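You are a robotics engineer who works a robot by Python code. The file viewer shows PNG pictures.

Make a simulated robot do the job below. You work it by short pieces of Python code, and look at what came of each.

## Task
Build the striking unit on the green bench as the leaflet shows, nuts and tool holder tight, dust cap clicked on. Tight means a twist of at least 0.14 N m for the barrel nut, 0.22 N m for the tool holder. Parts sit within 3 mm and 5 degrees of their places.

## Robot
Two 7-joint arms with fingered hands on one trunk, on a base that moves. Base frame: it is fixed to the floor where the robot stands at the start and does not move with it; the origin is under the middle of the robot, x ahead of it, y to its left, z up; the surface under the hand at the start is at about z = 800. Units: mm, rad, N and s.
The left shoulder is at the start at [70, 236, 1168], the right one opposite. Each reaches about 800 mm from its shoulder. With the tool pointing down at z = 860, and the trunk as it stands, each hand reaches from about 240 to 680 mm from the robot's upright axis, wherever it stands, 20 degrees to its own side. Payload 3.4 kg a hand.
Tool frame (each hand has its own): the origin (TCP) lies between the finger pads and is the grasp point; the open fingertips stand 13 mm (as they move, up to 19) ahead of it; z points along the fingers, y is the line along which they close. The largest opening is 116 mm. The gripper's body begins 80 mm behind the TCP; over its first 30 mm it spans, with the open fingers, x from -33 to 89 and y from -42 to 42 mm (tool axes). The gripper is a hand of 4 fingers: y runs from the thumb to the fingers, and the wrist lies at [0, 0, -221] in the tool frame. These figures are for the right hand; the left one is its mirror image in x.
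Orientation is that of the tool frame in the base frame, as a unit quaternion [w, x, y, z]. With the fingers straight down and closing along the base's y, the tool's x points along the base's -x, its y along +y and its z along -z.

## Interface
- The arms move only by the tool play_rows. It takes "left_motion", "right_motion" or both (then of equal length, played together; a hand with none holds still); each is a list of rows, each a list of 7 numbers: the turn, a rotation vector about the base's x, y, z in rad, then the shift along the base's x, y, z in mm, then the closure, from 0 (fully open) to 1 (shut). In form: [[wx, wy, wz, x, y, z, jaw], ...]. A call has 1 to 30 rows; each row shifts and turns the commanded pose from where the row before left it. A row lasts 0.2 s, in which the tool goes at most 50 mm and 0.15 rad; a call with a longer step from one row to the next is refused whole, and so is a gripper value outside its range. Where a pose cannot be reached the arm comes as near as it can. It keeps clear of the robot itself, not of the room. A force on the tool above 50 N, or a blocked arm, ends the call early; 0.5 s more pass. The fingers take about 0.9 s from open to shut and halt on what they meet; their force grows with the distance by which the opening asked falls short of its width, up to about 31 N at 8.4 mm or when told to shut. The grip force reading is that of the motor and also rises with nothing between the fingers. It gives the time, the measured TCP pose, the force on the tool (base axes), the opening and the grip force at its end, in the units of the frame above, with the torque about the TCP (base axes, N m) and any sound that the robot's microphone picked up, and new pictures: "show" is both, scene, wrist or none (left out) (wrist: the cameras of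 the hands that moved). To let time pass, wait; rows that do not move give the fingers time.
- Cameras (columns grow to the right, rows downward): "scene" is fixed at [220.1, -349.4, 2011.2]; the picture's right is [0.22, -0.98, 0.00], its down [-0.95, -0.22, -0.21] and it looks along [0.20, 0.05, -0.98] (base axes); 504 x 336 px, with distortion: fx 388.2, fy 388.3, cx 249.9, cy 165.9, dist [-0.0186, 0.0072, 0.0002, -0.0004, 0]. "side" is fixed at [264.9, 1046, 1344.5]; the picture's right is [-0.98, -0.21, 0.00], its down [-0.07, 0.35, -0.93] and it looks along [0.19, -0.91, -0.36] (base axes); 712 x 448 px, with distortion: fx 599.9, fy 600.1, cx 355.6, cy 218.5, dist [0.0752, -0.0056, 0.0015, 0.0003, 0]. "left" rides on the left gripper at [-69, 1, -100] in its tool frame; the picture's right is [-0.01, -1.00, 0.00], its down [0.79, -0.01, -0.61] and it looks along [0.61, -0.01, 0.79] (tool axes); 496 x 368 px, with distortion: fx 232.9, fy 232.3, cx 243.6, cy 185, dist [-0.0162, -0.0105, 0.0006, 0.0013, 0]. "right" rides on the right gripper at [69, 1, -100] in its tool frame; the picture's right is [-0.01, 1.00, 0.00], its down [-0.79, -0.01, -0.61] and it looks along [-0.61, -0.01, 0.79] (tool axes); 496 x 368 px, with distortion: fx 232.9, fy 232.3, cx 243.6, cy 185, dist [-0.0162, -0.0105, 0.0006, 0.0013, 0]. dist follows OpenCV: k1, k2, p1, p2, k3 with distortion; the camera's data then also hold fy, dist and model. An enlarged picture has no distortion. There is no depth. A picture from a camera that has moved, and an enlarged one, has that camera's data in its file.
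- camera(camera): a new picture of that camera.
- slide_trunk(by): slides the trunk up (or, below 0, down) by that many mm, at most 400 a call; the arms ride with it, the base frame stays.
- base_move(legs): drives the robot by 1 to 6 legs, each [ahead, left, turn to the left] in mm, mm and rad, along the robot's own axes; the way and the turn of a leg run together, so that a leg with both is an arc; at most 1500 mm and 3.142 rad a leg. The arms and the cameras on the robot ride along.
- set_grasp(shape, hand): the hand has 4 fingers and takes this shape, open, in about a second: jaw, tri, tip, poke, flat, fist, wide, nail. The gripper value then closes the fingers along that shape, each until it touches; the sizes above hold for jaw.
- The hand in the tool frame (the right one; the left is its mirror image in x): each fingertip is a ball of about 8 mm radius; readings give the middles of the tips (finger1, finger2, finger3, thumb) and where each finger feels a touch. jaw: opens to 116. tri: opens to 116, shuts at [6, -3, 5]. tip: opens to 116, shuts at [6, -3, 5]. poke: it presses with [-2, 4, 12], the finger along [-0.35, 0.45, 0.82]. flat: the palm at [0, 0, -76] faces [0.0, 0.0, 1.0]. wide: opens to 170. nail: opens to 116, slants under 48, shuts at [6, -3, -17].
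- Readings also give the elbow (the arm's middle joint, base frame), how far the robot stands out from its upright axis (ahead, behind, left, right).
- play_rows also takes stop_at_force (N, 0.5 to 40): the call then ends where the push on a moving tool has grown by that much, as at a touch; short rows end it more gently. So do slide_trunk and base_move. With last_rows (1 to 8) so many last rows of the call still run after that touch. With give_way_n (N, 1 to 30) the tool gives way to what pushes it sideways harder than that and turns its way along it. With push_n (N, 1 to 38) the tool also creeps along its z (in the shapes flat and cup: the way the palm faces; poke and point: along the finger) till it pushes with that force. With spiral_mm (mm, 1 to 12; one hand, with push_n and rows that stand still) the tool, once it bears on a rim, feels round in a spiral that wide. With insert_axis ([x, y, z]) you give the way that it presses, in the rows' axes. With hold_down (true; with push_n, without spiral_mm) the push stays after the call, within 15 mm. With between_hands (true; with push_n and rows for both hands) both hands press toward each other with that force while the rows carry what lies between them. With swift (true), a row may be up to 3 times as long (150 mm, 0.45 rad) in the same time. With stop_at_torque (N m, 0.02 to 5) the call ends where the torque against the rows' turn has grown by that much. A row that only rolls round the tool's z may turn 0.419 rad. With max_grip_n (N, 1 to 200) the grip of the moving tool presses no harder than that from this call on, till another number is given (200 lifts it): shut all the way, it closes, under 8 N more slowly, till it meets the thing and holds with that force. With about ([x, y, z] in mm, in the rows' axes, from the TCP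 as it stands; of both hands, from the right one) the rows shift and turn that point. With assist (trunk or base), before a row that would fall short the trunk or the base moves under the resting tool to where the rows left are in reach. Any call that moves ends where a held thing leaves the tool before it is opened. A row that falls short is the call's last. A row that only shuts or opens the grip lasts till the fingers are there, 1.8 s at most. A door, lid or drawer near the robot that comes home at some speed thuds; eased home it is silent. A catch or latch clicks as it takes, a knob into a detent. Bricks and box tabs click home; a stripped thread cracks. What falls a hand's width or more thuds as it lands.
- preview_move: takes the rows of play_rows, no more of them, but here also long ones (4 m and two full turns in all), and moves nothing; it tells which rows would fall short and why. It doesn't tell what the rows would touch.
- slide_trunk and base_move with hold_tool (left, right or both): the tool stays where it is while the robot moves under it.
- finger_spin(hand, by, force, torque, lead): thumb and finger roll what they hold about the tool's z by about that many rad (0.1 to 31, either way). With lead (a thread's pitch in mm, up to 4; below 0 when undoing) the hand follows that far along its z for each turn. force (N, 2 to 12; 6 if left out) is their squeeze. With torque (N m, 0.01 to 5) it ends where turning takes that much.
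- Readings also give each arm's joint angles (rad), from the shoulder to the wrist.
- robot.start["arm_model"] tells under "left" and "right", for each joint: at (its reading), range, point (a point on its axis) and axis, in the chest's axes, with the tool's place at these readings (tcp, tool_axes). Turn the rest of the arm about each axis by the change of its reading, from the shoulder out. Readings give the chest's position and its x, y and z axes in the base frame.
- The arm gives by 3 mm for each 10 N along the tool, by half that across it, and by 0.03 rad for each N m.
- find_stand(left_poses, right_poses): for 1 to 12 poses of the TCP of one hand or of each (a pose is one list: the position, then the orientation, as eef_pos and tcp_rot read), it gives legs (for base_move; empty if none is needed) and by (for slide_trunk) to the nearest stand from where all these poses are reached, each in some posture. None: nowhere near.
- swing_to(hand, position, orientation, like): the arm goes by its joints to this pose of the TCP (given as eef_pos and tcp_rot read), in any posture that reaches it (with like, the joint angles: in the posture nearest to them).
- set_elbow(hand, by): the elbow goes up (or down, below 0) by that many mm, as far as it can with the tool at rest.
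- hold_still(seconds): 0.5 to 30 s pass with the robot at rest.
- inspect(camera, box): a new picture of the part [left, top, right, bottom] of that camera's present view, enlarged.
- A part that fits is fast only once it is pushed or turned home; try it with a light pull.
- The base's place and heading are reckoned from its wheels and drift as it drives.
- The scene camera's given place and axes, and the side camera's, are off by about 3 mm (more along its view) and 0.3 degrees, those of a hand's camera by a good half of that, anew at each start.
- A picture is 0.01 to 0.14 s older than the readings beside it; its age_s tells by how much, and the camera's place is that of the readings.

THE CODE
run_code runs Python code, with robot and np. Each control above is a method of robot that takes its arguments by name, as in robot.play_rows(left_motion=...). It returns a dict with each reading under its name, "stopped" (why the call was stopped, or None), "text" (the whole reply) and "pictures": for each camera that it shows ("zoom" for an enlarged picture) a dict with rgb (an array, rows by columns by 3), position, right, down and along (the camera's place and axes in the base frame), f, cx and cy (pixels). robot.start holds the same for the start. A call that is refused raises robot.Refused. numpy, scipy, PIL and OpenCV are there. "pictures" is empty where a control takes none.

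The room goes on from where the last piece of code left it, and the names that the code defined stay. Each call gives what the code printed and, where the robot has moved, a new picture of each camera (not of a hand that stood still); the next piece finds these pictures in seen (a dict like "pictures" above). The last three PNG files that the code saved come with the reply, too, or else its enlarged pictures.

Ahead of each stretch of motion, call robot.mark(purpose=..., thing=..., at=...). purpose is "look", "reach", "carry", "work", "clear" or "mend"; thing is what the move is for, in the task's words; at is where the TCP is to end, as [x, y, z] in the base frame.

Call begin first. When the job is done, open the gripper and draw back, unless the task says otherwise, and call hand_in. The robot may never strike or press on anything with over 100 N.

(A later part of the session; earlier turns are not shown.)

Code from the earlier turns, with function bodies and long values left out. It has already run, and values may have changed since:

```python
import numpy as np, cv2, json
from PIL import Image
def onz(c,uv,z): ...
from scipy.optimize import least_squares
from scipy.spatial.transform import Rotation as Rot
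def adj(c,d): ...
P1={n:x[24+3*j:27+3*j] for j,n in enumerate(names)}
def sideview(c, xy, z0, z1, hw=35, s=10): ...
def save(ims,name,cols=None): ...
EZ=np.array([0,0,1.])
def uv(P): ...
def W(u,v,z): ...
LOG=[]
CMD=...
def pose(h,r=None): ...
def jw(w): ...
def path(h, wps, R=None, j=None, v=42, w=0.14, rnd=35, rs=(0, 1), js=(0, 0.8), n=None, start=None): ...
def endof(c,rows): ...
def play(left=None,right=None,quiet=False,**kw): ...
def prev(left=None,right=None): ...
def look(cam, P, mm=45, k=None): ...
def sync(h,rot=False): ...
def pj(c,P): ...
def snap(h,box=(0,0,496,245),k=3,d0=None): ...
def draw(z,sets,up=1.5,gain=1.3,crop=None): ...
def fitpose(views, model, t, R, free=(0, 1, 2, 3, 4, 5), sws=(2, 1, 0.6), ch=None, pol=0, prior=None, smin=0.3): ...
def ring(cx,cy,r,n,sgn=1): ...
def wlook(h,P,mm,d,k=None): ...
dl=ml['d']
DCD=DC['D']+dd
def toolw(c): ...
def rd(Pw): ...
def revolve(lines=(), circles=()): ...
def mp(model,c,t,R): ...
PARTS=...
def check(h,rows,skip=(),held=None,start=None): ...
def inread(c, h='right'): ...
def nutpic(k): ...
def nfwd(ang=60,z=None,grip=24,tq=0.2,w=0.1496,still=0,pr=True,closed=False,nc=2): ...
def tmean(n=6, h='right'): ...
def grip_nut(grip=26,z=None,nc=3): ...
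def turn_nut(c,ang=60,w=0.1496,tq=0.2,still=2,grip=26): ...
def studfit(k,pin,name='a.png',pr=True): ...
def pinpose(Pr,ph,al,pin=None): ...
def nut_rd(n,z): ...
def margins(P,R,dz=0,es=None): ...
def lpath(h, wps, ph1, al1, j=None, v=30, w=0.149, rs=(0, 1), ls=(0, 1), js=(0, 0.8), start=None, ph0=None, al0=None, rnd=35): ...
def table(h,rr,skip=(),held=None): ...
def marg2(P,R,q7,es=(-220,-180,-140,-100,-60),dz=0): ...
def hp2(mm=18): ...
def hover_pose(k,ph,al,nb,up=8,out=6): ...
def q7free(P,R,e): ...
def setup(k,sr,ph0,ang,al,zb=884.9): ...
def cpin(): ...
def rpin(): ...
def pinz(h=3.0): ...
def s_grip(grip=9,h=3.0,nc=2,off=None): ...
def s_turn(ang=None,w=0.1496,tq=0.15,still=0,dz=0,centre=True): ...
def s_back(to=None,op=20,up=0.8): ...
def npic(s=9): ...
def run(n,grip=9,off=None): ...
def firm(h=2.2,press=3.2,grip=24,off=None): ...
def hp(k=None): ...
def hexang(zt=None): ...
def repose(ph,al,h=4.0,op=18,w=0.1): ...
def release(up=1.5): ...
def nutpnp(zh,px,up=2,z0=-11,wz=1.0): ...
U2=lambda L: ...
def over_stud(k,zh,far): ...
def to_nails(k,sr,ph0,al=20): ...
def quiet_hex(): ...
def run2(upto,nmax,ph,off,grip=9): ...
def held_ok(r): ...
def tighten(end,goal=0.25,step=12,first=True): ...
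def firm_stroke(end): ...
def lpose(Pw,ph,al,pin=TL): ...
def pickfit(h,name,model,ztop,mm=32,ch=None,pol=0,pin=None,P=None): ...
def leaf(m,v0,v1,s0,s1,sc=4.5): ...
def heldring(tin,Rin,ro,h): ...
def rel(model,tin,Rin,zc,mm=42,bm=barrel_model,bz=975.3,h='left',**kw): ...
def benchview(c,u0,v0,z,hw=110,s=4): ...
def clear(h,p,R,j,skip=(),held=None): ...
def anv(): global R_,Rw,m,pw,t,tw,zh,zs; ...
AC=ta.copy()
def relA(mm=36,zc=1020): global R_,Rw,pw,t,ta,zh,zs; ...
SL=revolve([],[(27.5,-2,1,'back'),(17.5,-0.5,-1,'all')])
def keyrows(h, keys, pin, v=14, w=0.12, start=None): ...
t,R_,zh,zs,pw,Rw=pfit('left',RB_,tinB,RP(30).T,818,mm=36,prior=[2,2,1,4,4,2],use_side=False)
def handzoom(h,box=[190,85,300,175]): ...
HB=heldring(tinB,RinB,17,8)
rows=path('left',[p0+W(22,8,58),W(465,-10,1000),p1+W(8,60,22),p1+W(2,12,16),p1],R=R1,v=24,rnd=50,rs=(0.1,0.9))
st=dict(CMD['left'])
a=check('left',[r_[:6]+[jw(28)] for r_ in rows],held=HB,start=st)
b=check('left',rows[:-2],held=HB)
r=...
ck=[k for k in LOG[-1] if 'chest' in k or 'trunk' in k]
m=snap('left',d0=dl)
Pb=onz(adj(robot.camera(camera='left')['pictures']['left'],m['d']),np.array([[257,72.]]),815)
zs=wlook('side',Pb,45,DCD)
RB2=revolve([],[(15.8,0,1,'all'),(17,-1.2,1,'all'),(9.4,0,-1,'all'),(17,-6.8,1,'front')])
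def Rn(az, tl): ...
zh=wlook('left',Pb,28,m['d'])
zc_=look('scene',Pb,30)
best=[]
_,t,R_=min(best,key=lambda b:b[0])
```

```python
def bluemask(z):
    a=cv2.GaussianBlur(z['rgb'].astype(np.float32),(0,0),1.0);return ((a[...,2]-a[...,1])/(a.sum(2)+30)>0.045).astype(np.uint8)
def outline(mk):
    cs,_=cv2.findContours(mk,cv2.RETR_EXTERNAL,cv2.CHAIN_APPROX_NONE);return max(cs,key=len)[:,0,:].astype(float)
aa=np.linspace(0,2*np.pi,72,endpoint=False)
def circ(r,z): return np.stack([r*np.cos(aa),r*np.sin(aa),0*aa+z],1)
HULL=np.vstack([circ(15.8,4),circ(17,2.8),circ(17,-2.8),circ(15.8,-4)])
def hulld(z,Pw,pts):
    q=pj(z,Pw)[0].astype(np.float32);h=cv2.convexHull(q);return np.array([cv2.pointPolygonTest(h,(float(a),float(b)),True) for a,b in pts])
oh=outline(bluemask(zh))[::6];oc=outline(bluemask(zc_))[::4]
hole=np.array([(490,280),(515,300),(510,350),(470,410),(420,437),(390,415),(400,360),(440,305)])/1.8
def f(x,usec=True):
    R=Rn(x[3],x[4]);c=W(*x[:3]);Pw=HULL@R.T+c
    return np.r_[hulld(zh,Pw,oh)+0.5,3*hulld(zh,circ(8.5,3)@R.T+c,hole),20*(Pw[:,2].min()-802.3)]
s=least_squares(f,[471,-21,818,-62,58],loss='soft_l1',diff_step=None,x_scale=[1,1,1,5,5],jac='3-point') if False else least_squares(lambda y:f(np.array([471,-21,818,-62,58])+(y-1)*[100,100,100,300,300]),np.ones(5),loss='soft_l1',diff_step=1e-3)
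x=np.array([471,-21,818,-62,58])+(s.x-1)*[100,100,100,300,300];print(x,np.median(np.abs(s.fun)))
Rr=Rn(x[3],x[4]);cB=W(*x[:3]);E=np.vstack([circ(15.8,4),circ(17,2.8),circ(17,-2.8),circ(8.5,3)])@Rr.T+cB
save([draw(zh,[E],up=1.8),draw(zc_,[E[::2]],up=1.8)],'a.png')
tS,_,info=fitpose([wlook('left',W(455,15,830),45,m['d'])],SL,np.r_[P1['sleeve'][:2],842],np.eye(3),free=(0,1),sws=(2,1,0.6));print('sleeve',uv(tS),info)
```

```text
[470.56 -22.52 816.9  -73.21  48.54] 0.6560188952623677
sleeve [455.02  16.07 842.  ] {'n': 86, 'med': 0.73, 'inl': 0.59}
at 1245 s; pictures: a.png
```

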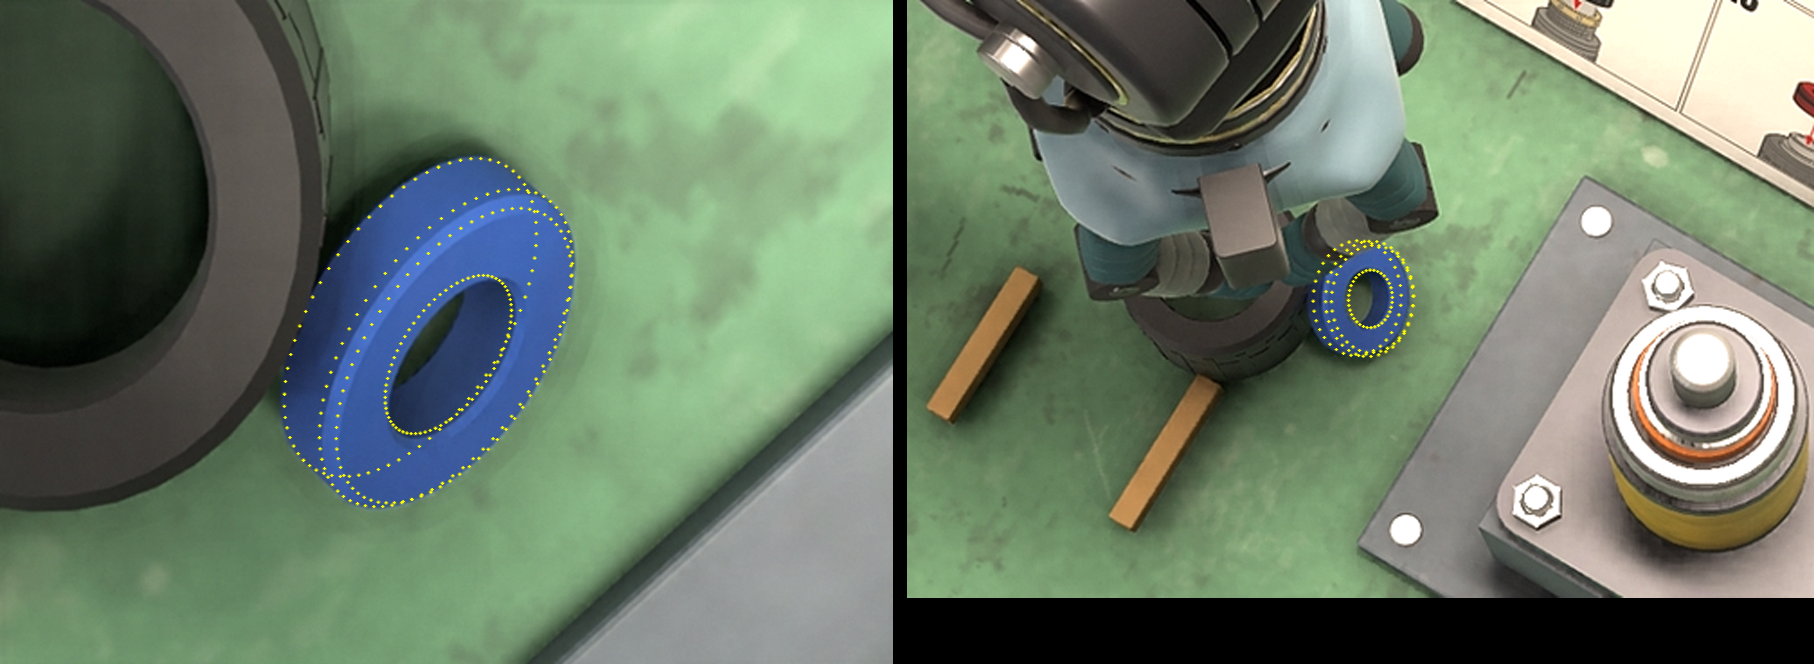

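```python
PARTS['sleeve']=(np.array([455.1,15.8]),27.7,842)
pK,RK=lpose(cB,106.8,11,pin=np.array([-19,0,4.5]))
for w in(44,30): print(sorted([(round(v,1),k) for k,v in clear('left',pK,RK,jw(w)).items()])[:4])
p0=CMD['left']['p']
rowsK=lpath('left',[pK+W(0,4,80),pK+W(0,0,16)],106.8,11,j=jw(44),v=30,rs=(0,0.65),ls=(0,0.7),js=(0,0.5))
check('left',rowsK);prev(left=rowsK)
for ph in(30,45,60,75,90):
    pT,RT=lpose(AC+[0,0,-20],ph,59.5,pin=np.array([-19,0,4.5]))
    c=clear('left',pT,RT,jw(29))
    tx=robot.preview_move(left_motion=[list(map(float,np.r_[Rot.from_matrix(RT@CMD['left']['R'].T).as_rotvec(),pT+[0,0,35]-p0,0.7]))])['text'].split('\n')[0]
    print(ph,sorted([(round(v,1),k) for k,v in c.items()])[:3],tx[:150])
```

```text
[(3.4, 'base'), (6.1, 'bench'), (12.9, 'sleeve'), (26.1, 'strips')]
[(3.4, 'base'), (6.1, 'bench'), (9.5, 'sleeve'), (26.8, 'strips')]
left 13 rows; nearest [('sleeve', (12.3, 12)), ('base', (17.2, 13)), ('bench', (22.1, 13)), ('studs', (28.3, 13))] wrist dist 277 350
preview: ['every row is in reach']
30 [(-0.0, 'tower'), (66.5, 'leaflet'), (104.2, 'studs')] every row is in reach
45 [(-0.2, 'tower'), (83.4, 'leaflet'), (103.9, 'studs')] every row is in reach
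60 [(-0.4, 'tower'), (104.2, 'studs'), (106.0, 'leaflet')] every row is in reach
75 [(-0.5, 'tower'), (105.0, 'studs'), (111.6, 'base')] every row is in reach
90 [(-0.5, 'tower'), (106.4, 'studs'), (111.6, 'base')] every row is in reach
at 1245 s; pictures: scene, side
```

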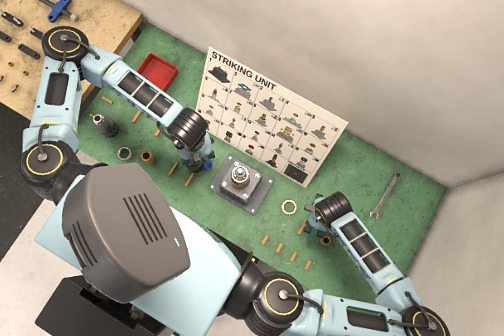

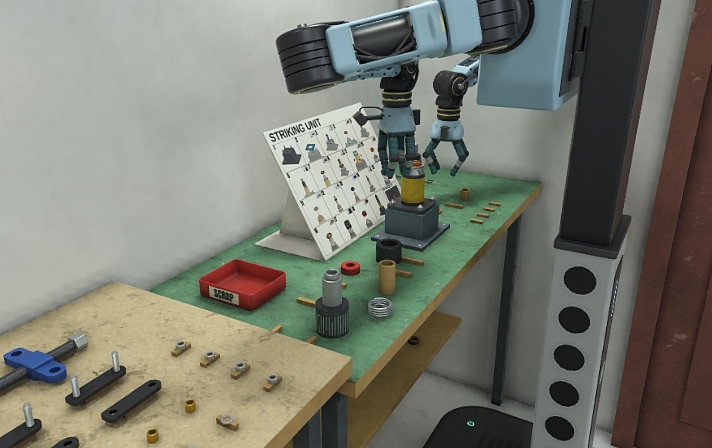

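```python
robot.mark(purpose='mend',thing='blue ring',at=[float(a) for a in pK])
r=play(left=rowsK,max_grip_n=10)
PINB=np.array([-19,0,4.5])
def leanoff():
    global m,pw,Rw,zh
    m=snap('left',d0=dl);pw,Rw=toolw(adj(m,m['d']));zh=wlook('left',cB,30,m['d']);zc2=look('scene',cB,45)
    off=cB-(pw+Rw@PINB);print('ring-pin uv',uv(off),'in ring axes',Rr.T@off,'tool',Rw.T@off,'res',uv(pose('left')[0]-CMD['left']['p']))
    save([draw(zh,[E],up=1.8),draw(zc2,[E[::3]],up=1.8)],'a.png');return off
off=leanoff()
```

```text
left t 1248.2 p [ 439.6 -185.5  837.1] d_cmd [-0.63  0.46 -1.52] yaw 89.00 tilt [  0.07 -10.81] F [-1.4, -0.2, 0.3] T [0.05, 0.0, 0.02] w 42.9 g 0.0
   tips [[-19.8, 29.9, 5.3], [19.0, 29.2, 5.5], [19.2, -29.5, 4.9], [-18.3, -28.7, 5.4]] touch None q [0.867, 0.73, -1.744, 2.059, -2.414, 1.117, 1.796] elb uv [ 417.65  282.02 1152.9 ]
reg 29 dp [1.73 0.85 1.18] dr [-0.16 -0.03  0.2 ] res 0.15 sd [0.11 0.13 0.06]
ring-pin uv [  0.48  -0.45 -16.26] in ring axes [  0.12 -12.56 -10.34] tool [-2.52 -0.25 16.07] res [-0.74  0.24 -1.52]
at 1248 s; pictures: scene, left, side, a.png
```

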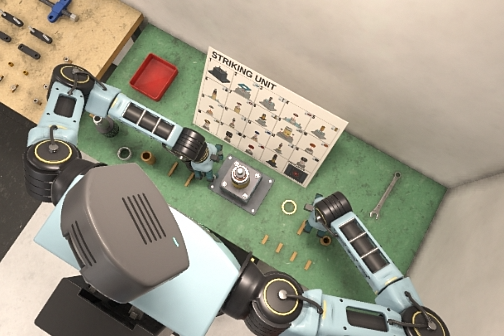

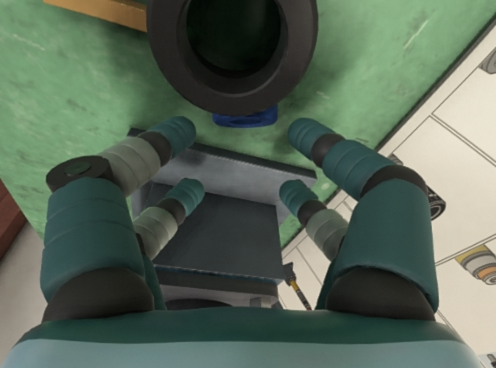

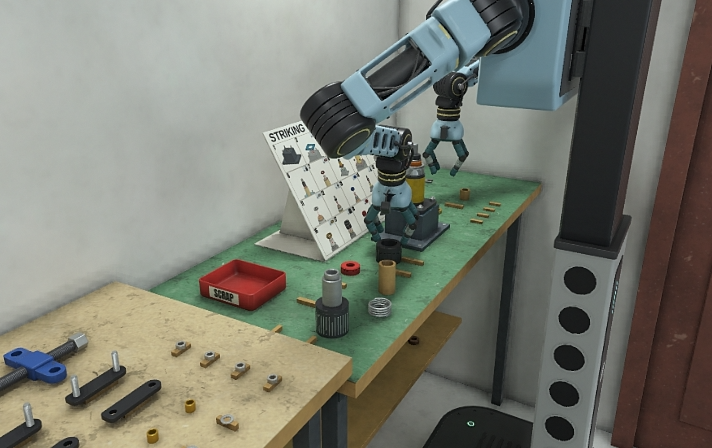

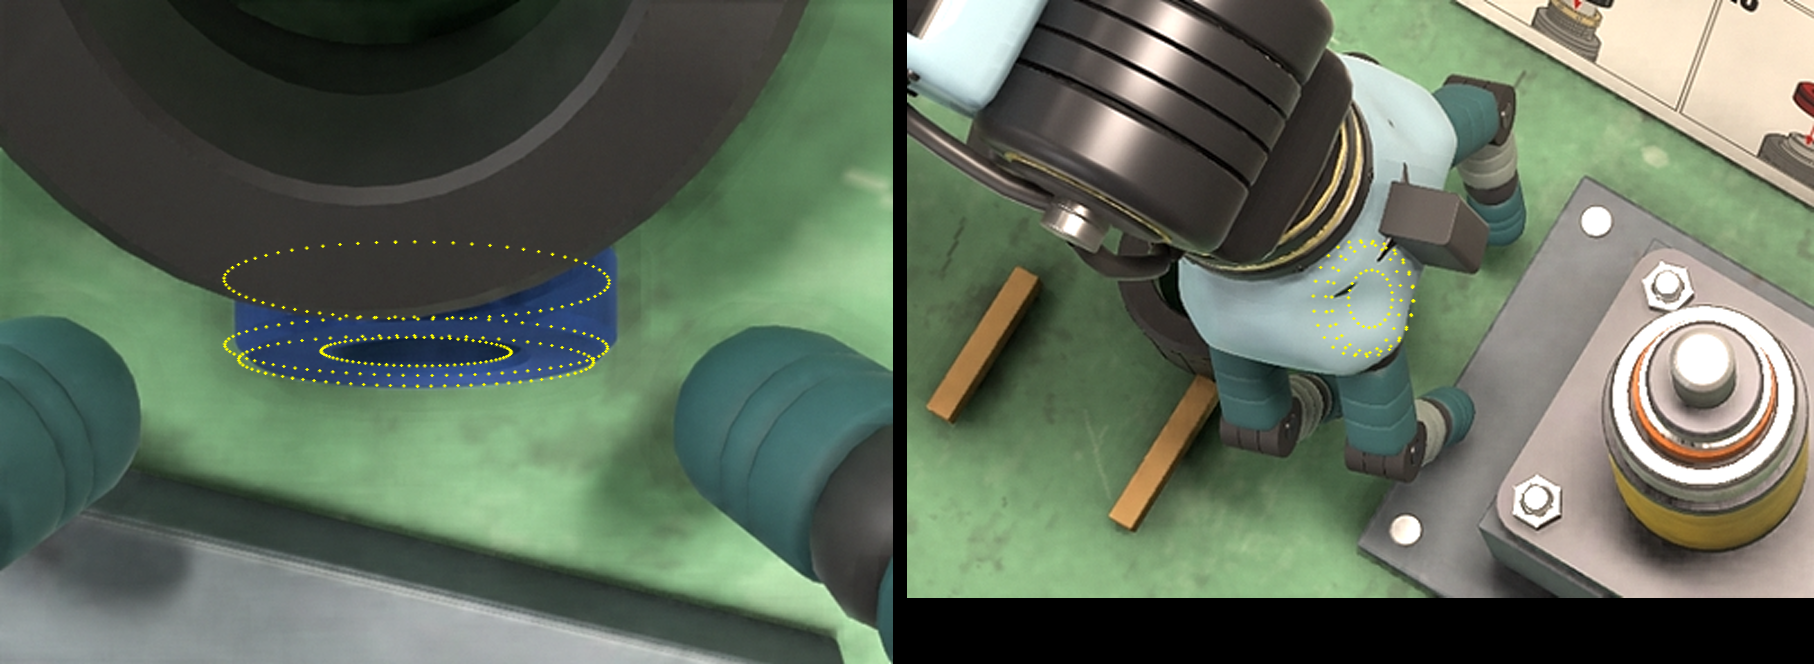

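```python
cB=cB+0.9*W(0.957,0.289,0)-0.6*Rr[:,2];Rr=Rn(-70.8,48.5);E=np.vstack([circ(15.8,4),circ(17,2.8),circ(17,-2.8),circ(8.5,3)])@Rr.T+cB
im0=draw(zh,[E],up=1.8);Image.fromarray(im0).save('b.png')
off=cB-(pw+Rw@PINB);o=uv(off);print(o)
rows=keyrows('left',[(o[0],o[1],o[2]+0.6,109,11,jw(41))],PINB,v=5.5)
r=play(left=rows,max_grip_n=10)
off=leanoff()
```

```text
[  1.22   0.25 -16.66]
left t 1249.6 p [ 441.5 -183.9  821.7] d_cmd [-0.65  2.19 -0.86] yaw 91.12 tilt [  0.43 -10.65] F [-0.2, 1.2, 0.2] T [0.02, 0.03, -0.04] w 41.9 g 0.0
   tips [[-18.3, 27.9, 5.0], [18.7, 28.7, 4.5], [18.7, -28.5, 5.6], [-18.2, -28.8, 5.2]] touch None q [0.855, 0.71, -1.766, 2.007, -2.435, 1.08, 1.833] elb uv [ 418.15  275.88 1150.1 ]
reg 19 dp [1.49 1.23 0.02] dr [-0.2  -0.03  0.28] res 0.18 sd [0.13 0.11 0.06]
ring-pin uv [ 0.14 -0.48 -0.35] in ring axes [-0.01 -0.59  0.14] tool [0.42 0.03 0.44] res [-1.28  1.89 -0.86]
at 1250 s; pictures: scene, left, side, b.png, a.png
```

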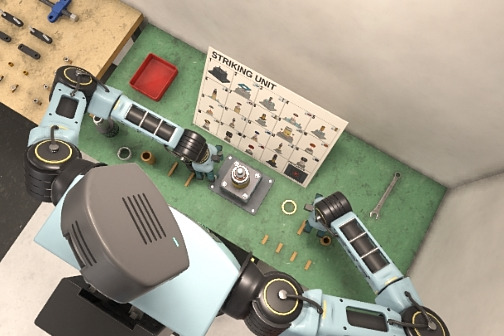

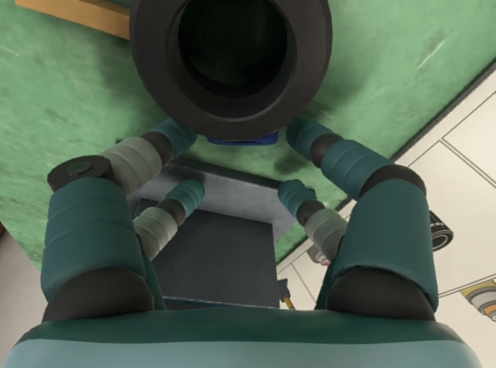

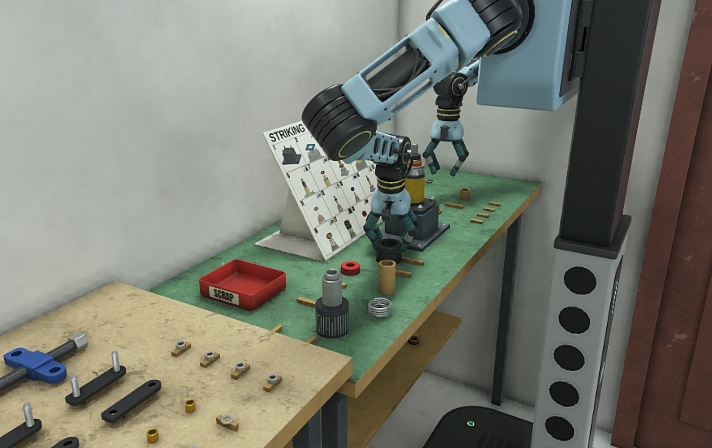

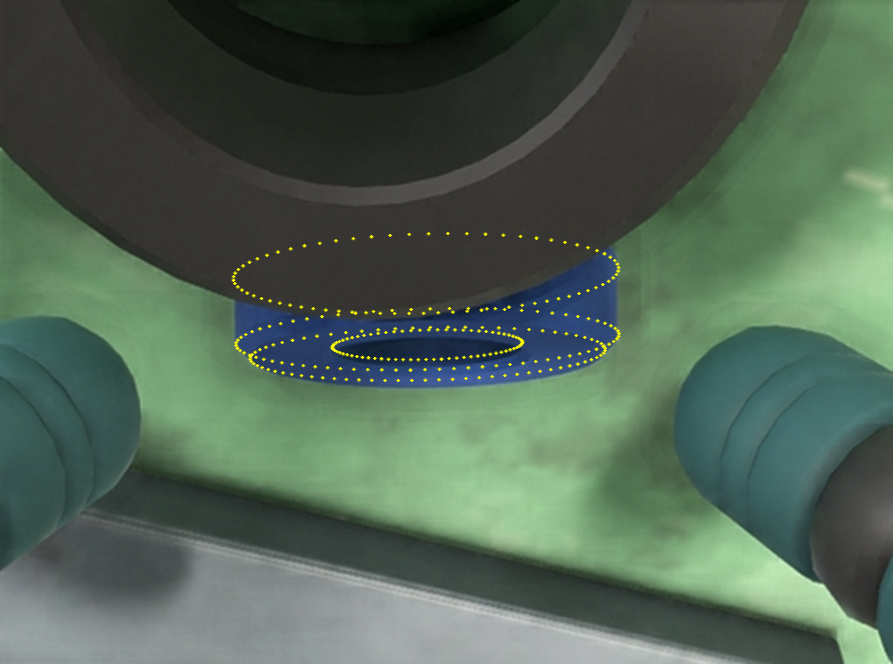

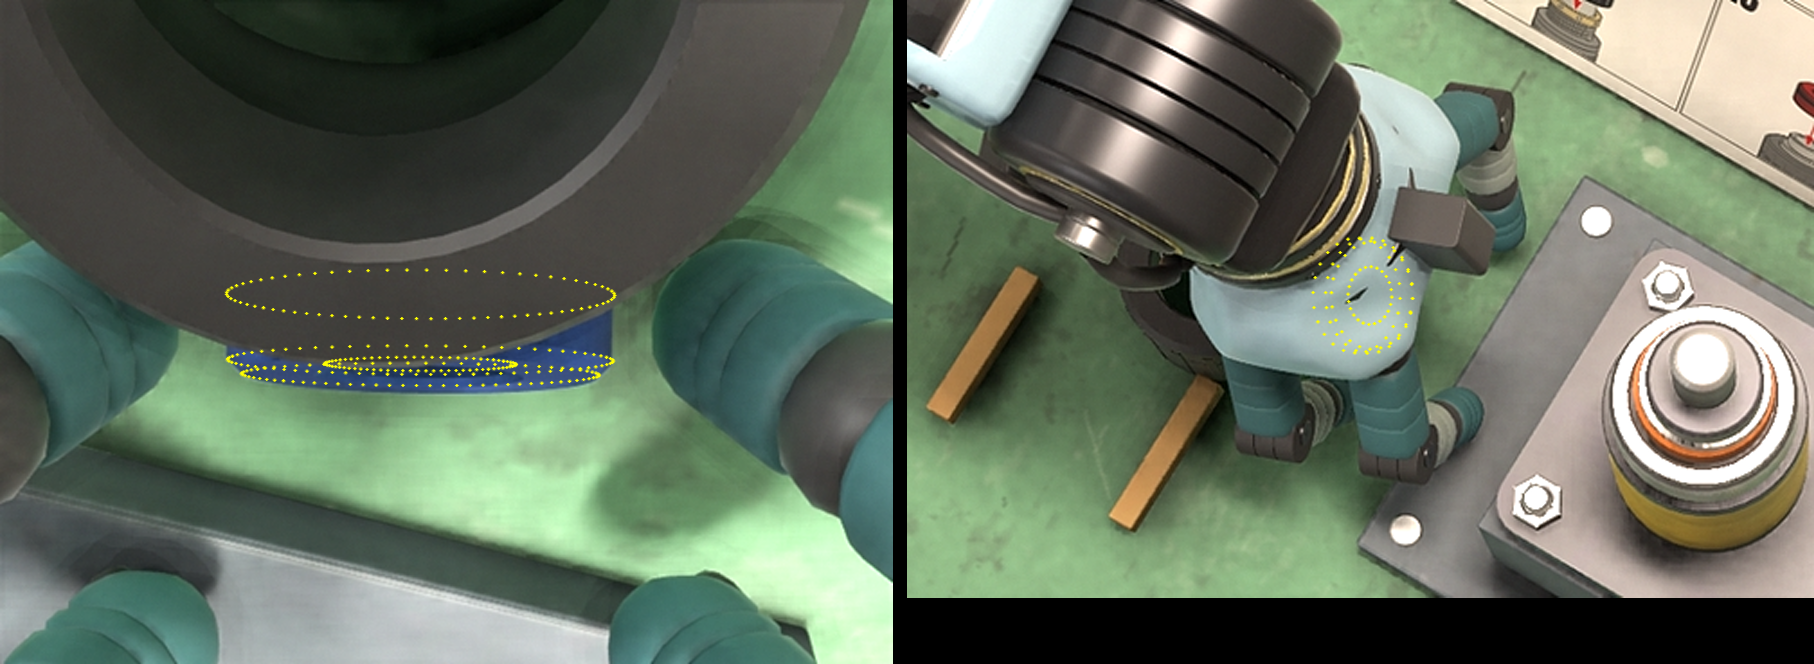

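```python
r=play(left=[[0,0,0,0,0,0,jw(37)]]+[[0,0,0,0,0,0,1.0]]*3,max_grip_n=10)
if r['left_grasp_force']>7:
    d=W(0.3,-1.0,0)
    r=play(left=[[0,0,0,d[0],d[1],3,1],[0,0,0,d[0],d[1],9,1],[0,0,0,0,0,12,1],[0,0,0,0,0,8,1]],max_grip_n=10)
    z1=handzoom('left',[190,90,300,172]);Image.fromarray(cv2.resize(z1['rgb'],None,fx=2,fy=2,interpolation=cv2.INTER_CUBIC)).save('a.png')
```

```text
left_mean force: [-0.12, -0.01, 0.18]
right_mean force: [0.15, -0.31, 0.0]
left t 1251.5 p [ 441.5 -183.8  821.5] d_cmd [-0.65  2.29 -1.06] yaw 91.12 tilt [  0.43 -10.65] F [-0.5, -0.4, 0.6] T [0.01, 0.02, 0.03] w 22.3 g 0.1
   tips [[-19.6, 25.1, 4.5], [18.8, 8.8, 3.0], [18.1, -5.8, 4.9], [-17.7, -25.1, 4.9]] touch None q [0.855, 0.71, -1.766, 2.007, -2.435, 1.08, 1.833] elb uv [ 413.27  277.36 1152.4 ]
at 1252 s; pictures: scene, left, side
```

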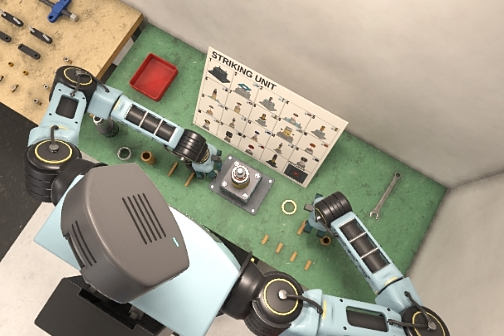

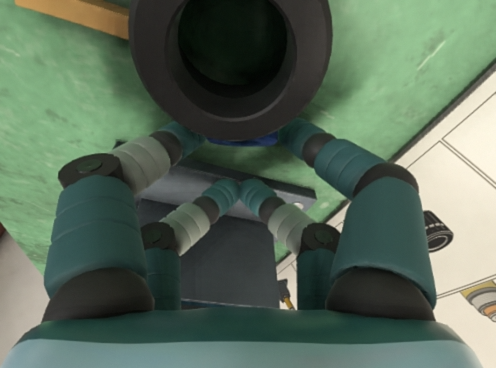

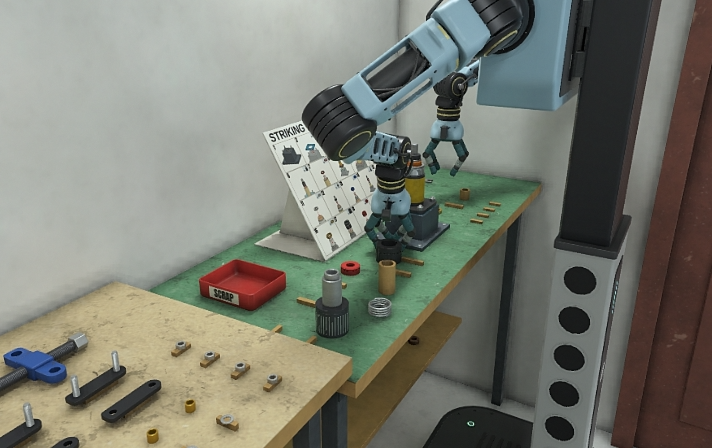

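```python
r=play(left=[[0,0,0,0,0,0,1.0]]*3,max_grip_n=10)
if r['left_grasp_force']>7:
    d=W(0.3,-1.0,0)
    r=play(left=[[0,0,0,d[0],d[1],3,1],[0,0,0,d[0],d[1],9,1],[0,0,0,0,0,12,1],[0,0,0,0,0,8,1]],max_grip_n=10)
z1=handzoom('left',[190,90,300,172]);Image.fromarray(cv2.resize(z1['rgb'],None,fx=2,fy=2,interpolation=cv2.INTER_CUBIC)).save('a.png')
```

```text
left_mean force: [0.14, 0.29, 0.12]
right_mean force: [-0.3, 0.13, 0.0]
left t 1252.6 p [ 441.5 -183.8  821.5] d_cmd [-0.65  2.29 -1.06] yaw 91.12 tilt [  0.43 -10.65] F [-0.7, 0.2, -0.4] T [0.03, 0.0, -0.01] w 19.8 g 9.6
   tips [[-19.2, 21.8, 3.8], [18.8, 6.9, 4.2], [19.4, -4.4, 3.8], [-17.8, -22.0, 3.7]] touch [[-18.0, 16.6, 4.0], None, None, [-19.7, -16.7, 4.4]] q [0.855, 0.71, -1.766, 2.007, -2.435, 1.08, 1.833] elb uv [ 413.27  277.36 1152.4 ]
left t 1254.0 p [ 440.9 -185.3  853.4] d_cmd [-1.21  2.88 -1.16] yaw 91.12 tilt [  0.43 -10.65] F [0.1, -0.4, -0.5] T [0.03, -0.01, 0.0] w 19.7 g 10.5
   tips [[-19.2, 21.8, 3.8], [18.8, 6.9, 4.2], [19.4, -4.4, 3.8], [-17.8, -22.0, 3.7]] touch [[-17.5, 16.4, 4.1], None, None, [-18.4, -17.2, 3.7]] q [0.894, 0.742, -1.731, 2.101, -2.393, 1.154, 1.841] elb uv [ 420.01  286.45 1161.4 ]
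at 1254 s; pictures: scene, left, side, a.png
```

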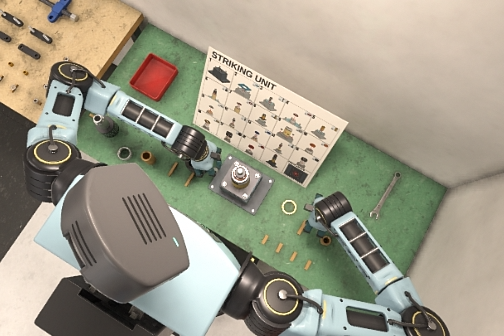

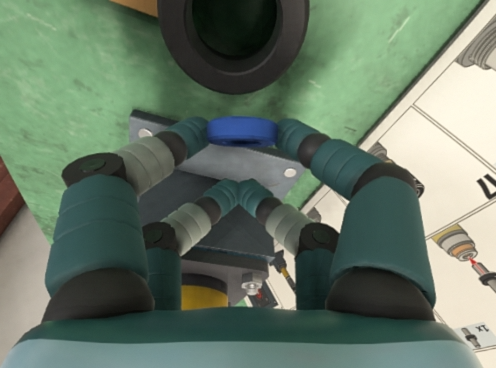

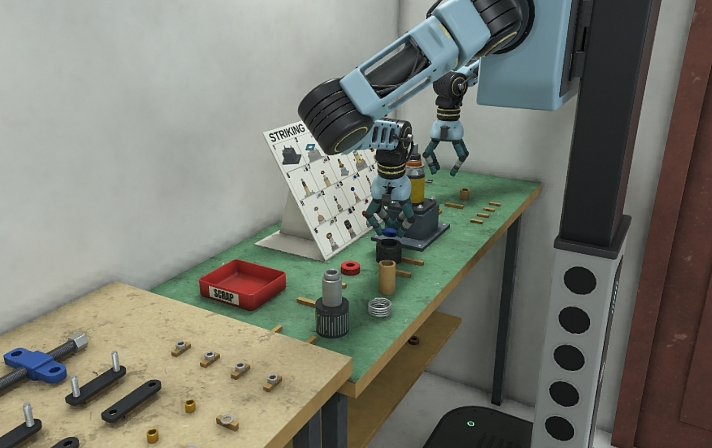

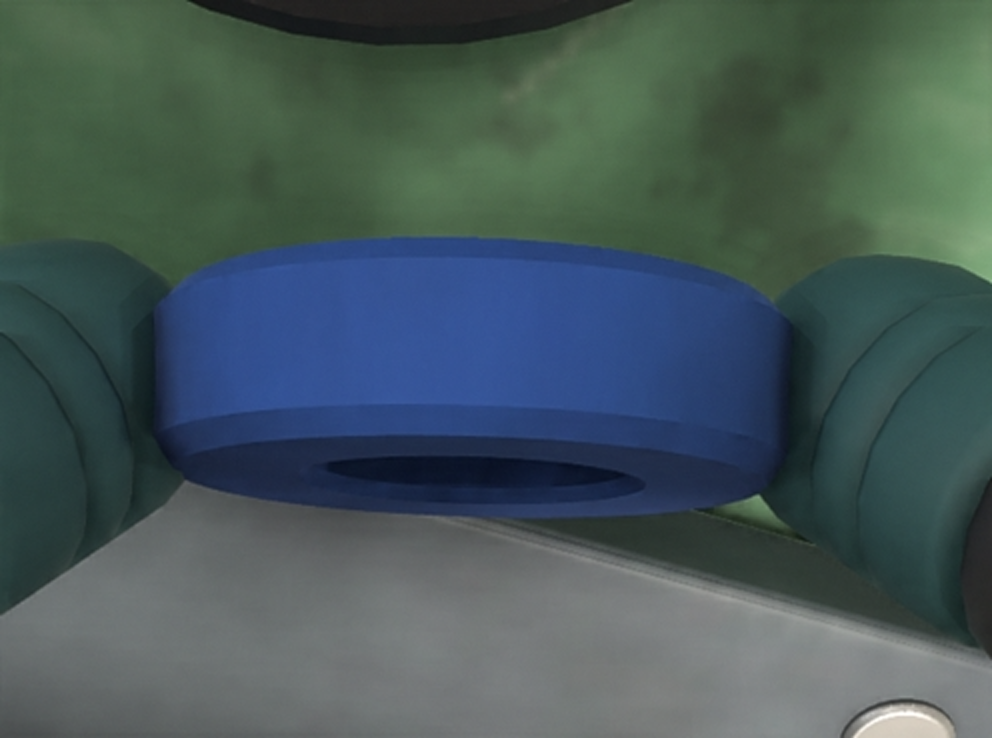

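```python
def ring9(c,t,R,hh=4.5,ch=1.1):
    cam=R.T@(np.array(c['position'])-t);s=1 if cam[2]>0 else -1
    L=[];
    for r_,z,w,nz in((17,hh-ch,'front',1),(17,-hh+ch,'front',-1),(17-ch,s*hh,'all',s),(17-ch,-s*hh,'front',-s)):
        P,N,T=ring(0,0,r_,72,1);P[:,2]=z;fr=((cam-P)*N).sum(1)>0.15*np.linalg.norm(cam)
        k=fr if w=='front' else np.abs(((cam-P)*N).sum(1))>0.15*np.linalg.norm(cam)
        N=N*0+[0,0,nz];L.append((P[k],N[k],T[k]))
    L.append(revolve([(17,-hh+ch+0.3,hh-ch-0.3)],[])(c,t,R))
    return tuple(np.vstack([l[i] for l in L]) for i in range(3))
def inhandB(t0,R0_,tag='a.png'):
    z=handzoom('left',[190,90,300,172])
    t,R_,info=fitpose([z],ring9,t0,R0_,free=(0,1,2,3,4,5),sws=(0.8,0.5,0.3),prior=[2,2,2,6,6,6],smin=0.15)
    print('in hand',t,'normal',R_[:,2],'lean for level %.1f'%np.degrees(np.arctan2(R_[0,2],-R_[2,2])),info)
    Image.fromarray(draw(z,[mp(ring9,z,t,R_)],up=1.8)).save(tag);return t,R_
Rw=pose('left')[1]
tinB,RinB=inhandB(np.array([-18.6,0,3.9]),Rw.T@Rr,'b.png')
r=play(left=path('left',[CMD['left']['p']+W(0,6,85)],v=12),max_grip_n=10)
if not r['stopped']: tinB,RinB=inhandB(tinB,RinB)
```

```text
in hand [-19.71  -0.55   1.63] normal [ 0.84  0.03 -0.53] lean for level 57.7 {'n': 112, 'med': 0.65, 'inl': 0.6}
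left t 1256.3 p [ 442.3 -180.3  938.5] d_cmd [-1.64  2.17 -1.06] yaw 91.12 tilt [  0.43 -10.65] F [0.0, -0.4, -0.1] T [-0.01, -0.02, -0.01] w 19.7 g 10.0
   tips [[-19.2, 21.8, 3.8], [18.8, 6.9, 4.2], [19.4, -4.4, 3.8], [-17.8, -22.0, 3.7]] touch [[-18.4, 15.9, 4.6], None, None, [-18.6, -17.2, 4.1]] q [1.035, 0.827, -1.639, 2.327, -2.213, 1.312, 1.871] elb uv [ 425.16  304.48 1197.  ]
in hand [-25.37  -1.25  -8.97] normal [ 0.84  0.02 -0.53] lean for level 57.7 {'n': 97, 'med': 0.81, 'inl': 0.52}
at 1256 s; pictures: scene, left, side, b.png, a.png
```

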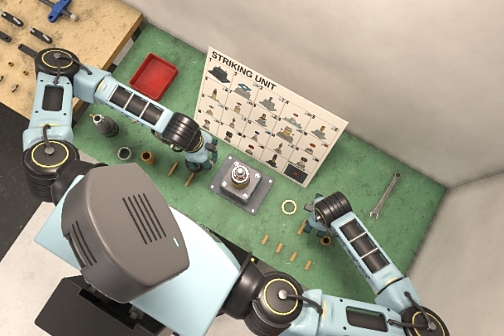

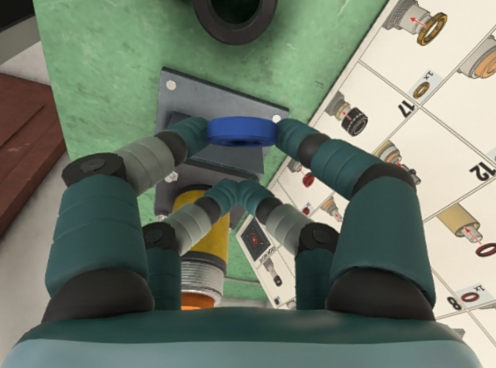

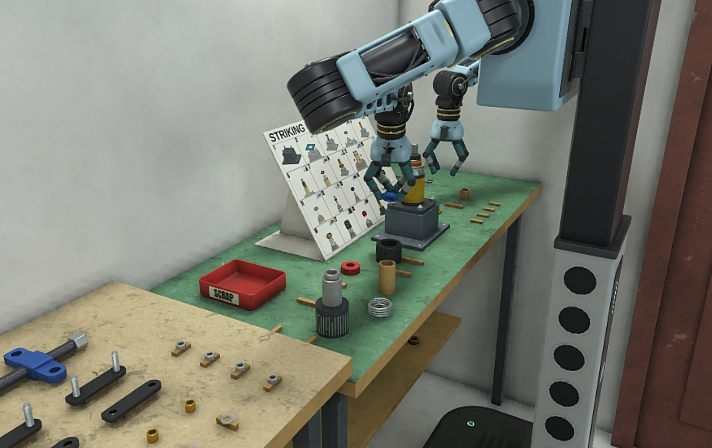

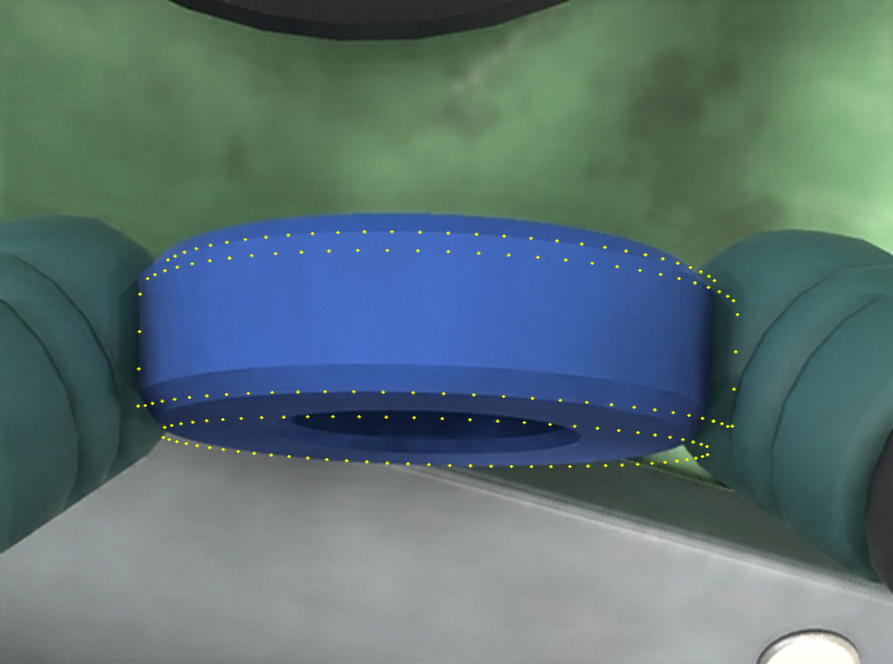

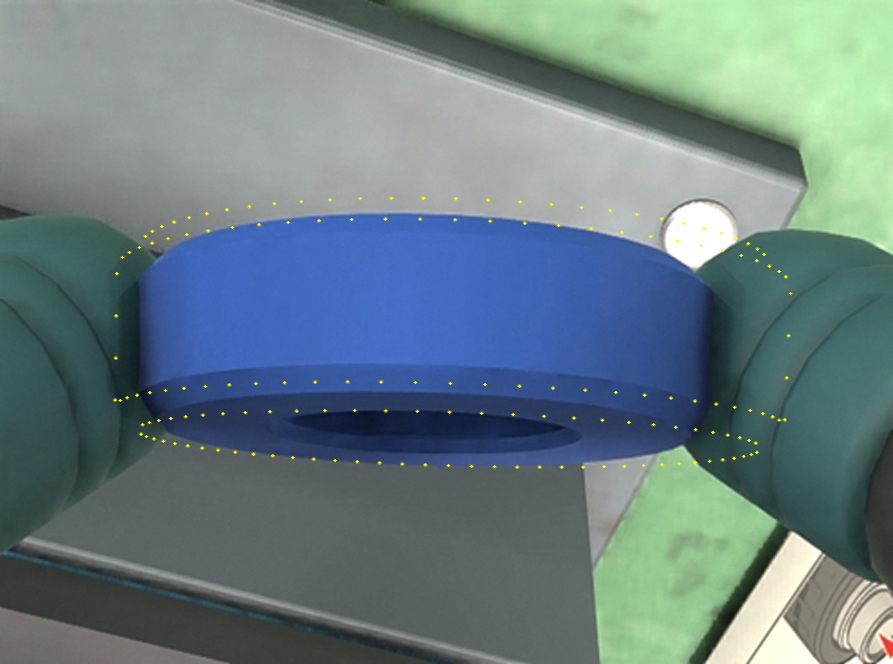

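```python
z=handzoom('left',[190,90,300,172]);oh=outline(bluemask(z))[::8]
a2=np.linspace(0,2*np.pi,720,endpoint=False)
def cpts(r,z_): return np.stack([r*np.cos(a2),r*np.sin(a2),0*a2+z_],1)
def cd(z,Pw,pts): q=pj(z,Pw)[0];return np.array([np.linalg.norm(q-np.array(p)/1.8,axis=1).min() for p in pts])
Rb0=pose('left')[1].T@Rr
def mod(x):
    R=Rot.from_rotvec(Rb0@[x[3]/57.3,x[4]/57.3,0]).as_matrix()@Rb0;return x[:3],R,x[5],x[6]
def f(x):
    c,R,hh,ch=mod(x);T=lambda P:P@R.T+c
    H=np.vstack([circ(17-ch,hh),circ(17,hh-ch),circ(17,-hh+ch),circ(17-ch,-hh)])
    return np.r_[hulld(z,T(H),oh)+0.5,3*cd(z,T(cpts(17,hh-ch)),[(400,364),(250,369),(600,374)]),3*cd(z,T(cpts(17-ch,hh)),[(400,392),(250,398),(600,403)]),3*cd(z,T(cpts(17,-hh+ch)),[(400,231)]),(x[5]-4.5),(x[6]-1.2)]
x0=np.array([-18.6,0,3.9,0,0,4.5,1.2]);sc=np.array([50,50,50,200,200,30,30])
s=least_squares(lambda y:f(x0+(y-1)*sc),np.ones(7),loss='soft_l1',diff_step=1e-3);x=x0+(s.x-1)*sc;print(x,np.median(np.abs(s.fun)))
tinB,RinB,hh,ch=mod(x);print(RinB[:,2],np.degrees(np.arctan2(RinB[0,2],-RinB[2,2])))
EB=np.vstack([circ(17-ch,hh),circ(17,hh-ch),circ(17,-hh+ch),circ(17-ch,-hh)])
Image.fromarray(draw(z,[EB@RinB.T+tinB],up=1.8)).save('a.png')
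alB=np.degrees(np.arctan2(RinB[0,2],-RinB[2,2]))
P0=uv(CMD['left']['p']+CMD['left']['R']@tinB);G=uv(rd(AC+[0,0,hh+9]))-P0;print(G)
HB=np.c_[(circ(14,0)[::6]@RinB.T+tinB),np.full(12,4.5),np.zeros(12)]
rowsC=keyrows('left',[(10,0,60,90,25,1),(8,-30,G[2]+8,65,45,1),(G[0]+6,G[1]+40,G[2]+6,48,alB,1),(G[0],G[1],G[2],45,alB,1)],tinB,v=16,w=0.10)
st=dict(CMD['left']);st['j']=jw(28);check('left',[r_[:6]+[jw(28)] for r_ in rowsC],held=HB,start=st);prev(left=rowsC);table('left',rowsC,held=HB)
```

```text
[-18.53   0.2    5.31  -4.13  -1.5    4.5    1.18] 0.39507229619693707
[ 0.82  0.02 -0.57] 55.04443027672077
[   1.09 -123.99  103.05]
left 17 rows; nearest [('tower', (9.1, 17)), ('base', (61.4, 1)), ('studs', (63.5, 1)), ('sleeve', (82.8, 1))] wrist dist 262 396
preview: ['every row is in reach']
1 [479. -38. 946.] phi 107 wd 281 [(51, 'tower'), (67, 'base'), (70, 'studs')]
2 [480. -38. 962.] phi 102 wd 272 [(53, 'tower'), (82, 'base'), (82, 'studs')]
3 [481. -38. 977.] phi 98 wd 265 [(56, 'tower'), (95, 'base'), (95, 'studs')]
4 [482. -37. 992.] phi 93 wd 262 [(60, 'tower'), (107, 'base'), (109, 'studs')]
5 [ 482.  -38. 1006.] phi 89 wd 262 [(66, 'tower'), (118, 'base'), (118, 'studs')]
6 [ 481.  -42. 1016.] phi 84 wd 266 [(66, 'tower'), (123, 'studs'), (124, 'base')]
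7 [ 480.  -47. 1026.] phi 80 wd 272 [(65, 'tower'), (129, 'studs'), (131, 'base')]
8 [ 479.  -51. 1036.] phi 76 wd 281 [(63, 'tower'), (135, 'studs'), (138, 'base')]
9 [ 478.  -55. 1045.] phi 71 wd 291 [(64, 'tower'), (142, 'studs'), (146, 'base')]
10 [ 477.  -59. 1055.] phi 67 wd 304 [(66, 'tower'), (150, 'leaflet'), (150, 'studs')]
11 [ 477.  -70. 1059.] phi 62 wd 320 [(61, 'tower'), (139, 'leaflet'), (150, 'studs')]
12 [ 476.  -84. 1058.] phi 57 wd 340 [(46, 'tower'), (128, 'leaflet'), (146, 'studs')]
13 [ 476.  -99. 1058.] phi 52 wd 361 [(33, 'tower'), (116, 'leaflet'), (143, 'studs')]
14 [ 475. -113. 1058.] phi 48 wd 380 [(20, 'tower'), (107, 'leaflet'), (142, 'studs')]
15 [ 473. -129. 1055.] phi 47 wd 386 [(12, 'tower'), (106, 'leaflet'), (141, 'studs')]
16 [ 471. -144. 1053.] phi 46 wd 393 [(5, 'tower'), (105, 'leaflet'), (140, 'studs')]
17 [ 469. -151. 1052.] phi 45 wd 396 [(4, 'tower'), (105, 'leaflet'), (140, 'studs')]
at 1256 s; pictures: scene, side, a.png
```

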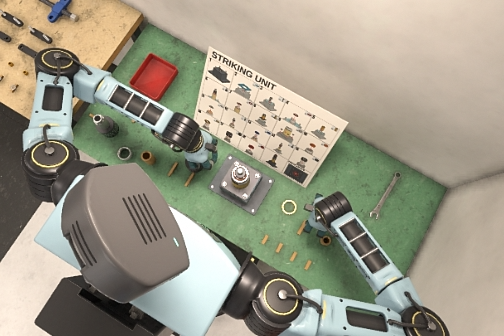

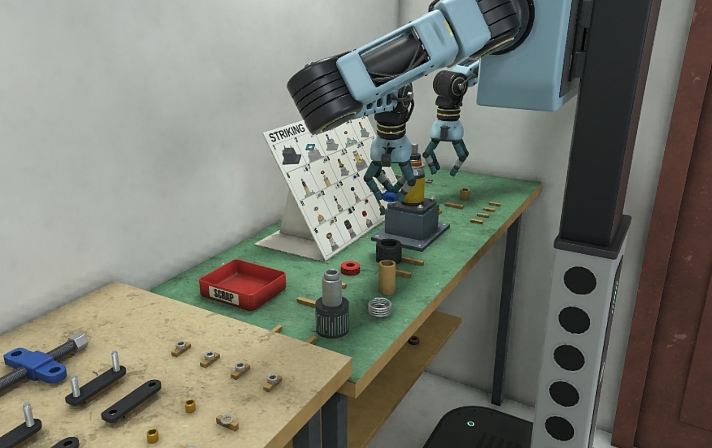

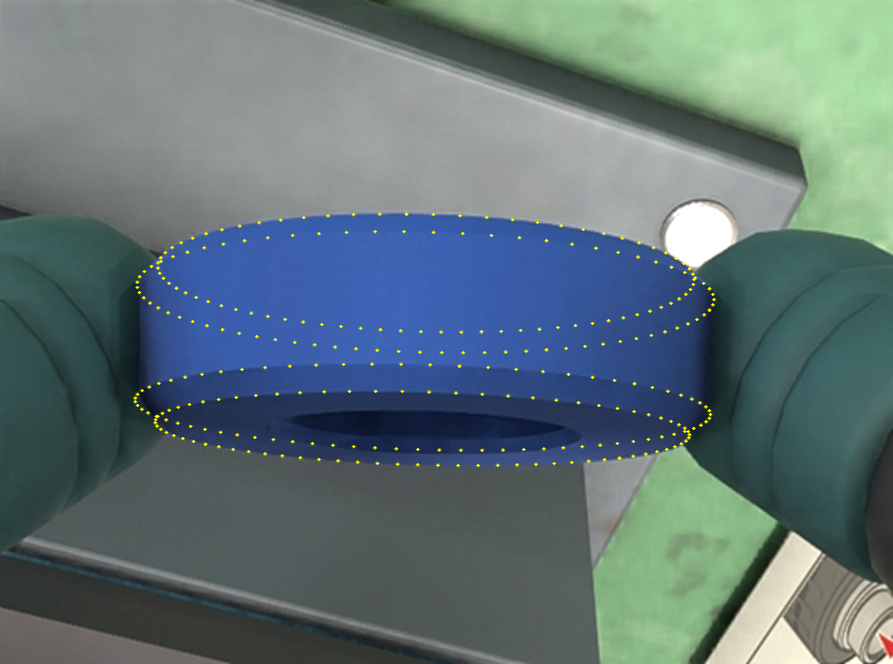

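```python
robot.mark(purpose='carry',thing='blue ring',at=[float(a) for a in endof(CMD['left'],rowsC)['p']-[0,0,34]])
r=play(left=rowsC,max_grip_n=10)
if not r['stopped']:
    m=snap('left',d0=dl) 
    zl=look('left',AC+[0,0,0],34);zs=wlook('side',AC,34,DCD);zi=inread(zl,'left')
    save([cv2.resize(zl['rgb'],None,fx=1.8,fy=1.8,interpolation=cv2.INTER_CUBIC),sideview(zs,AC[:2],985,1050,hw=35,s=11)],'a.png')
```

```text
left t 1260.1 p [ 401.  -285.5 1052. ] d_cmd [-0.08  1.25 -0.09] yaw 27.33 tilt [-41.67 -21.65] F [0.1, -0.5, -0.2] T [0.0, -0.03, 0.03] w 19.7 g 10.1
   tips [[-19.2, 21.8, 3.8], [18.8, 6.9, 4.2], [19.4, -4.4, 3.8], [-17.8, -22.0, 3.7]] touch [[-17.8, 15.9, 3.7], None, None, [-18.7, -17.3, 4.0]] q [1.079, 0.607, -1.412, 1.854, -1.072, 1.213, 0.244] elb uv [ 461.61  254.63 1195.4 ]
reg 93 dp [-0.22  2.42  1.57] dr [0.02 0.1  0.16] res 0.04 sd [0.05 0.03 0.05]
at 1260 s; pictures: scene, left, side, a.png
```

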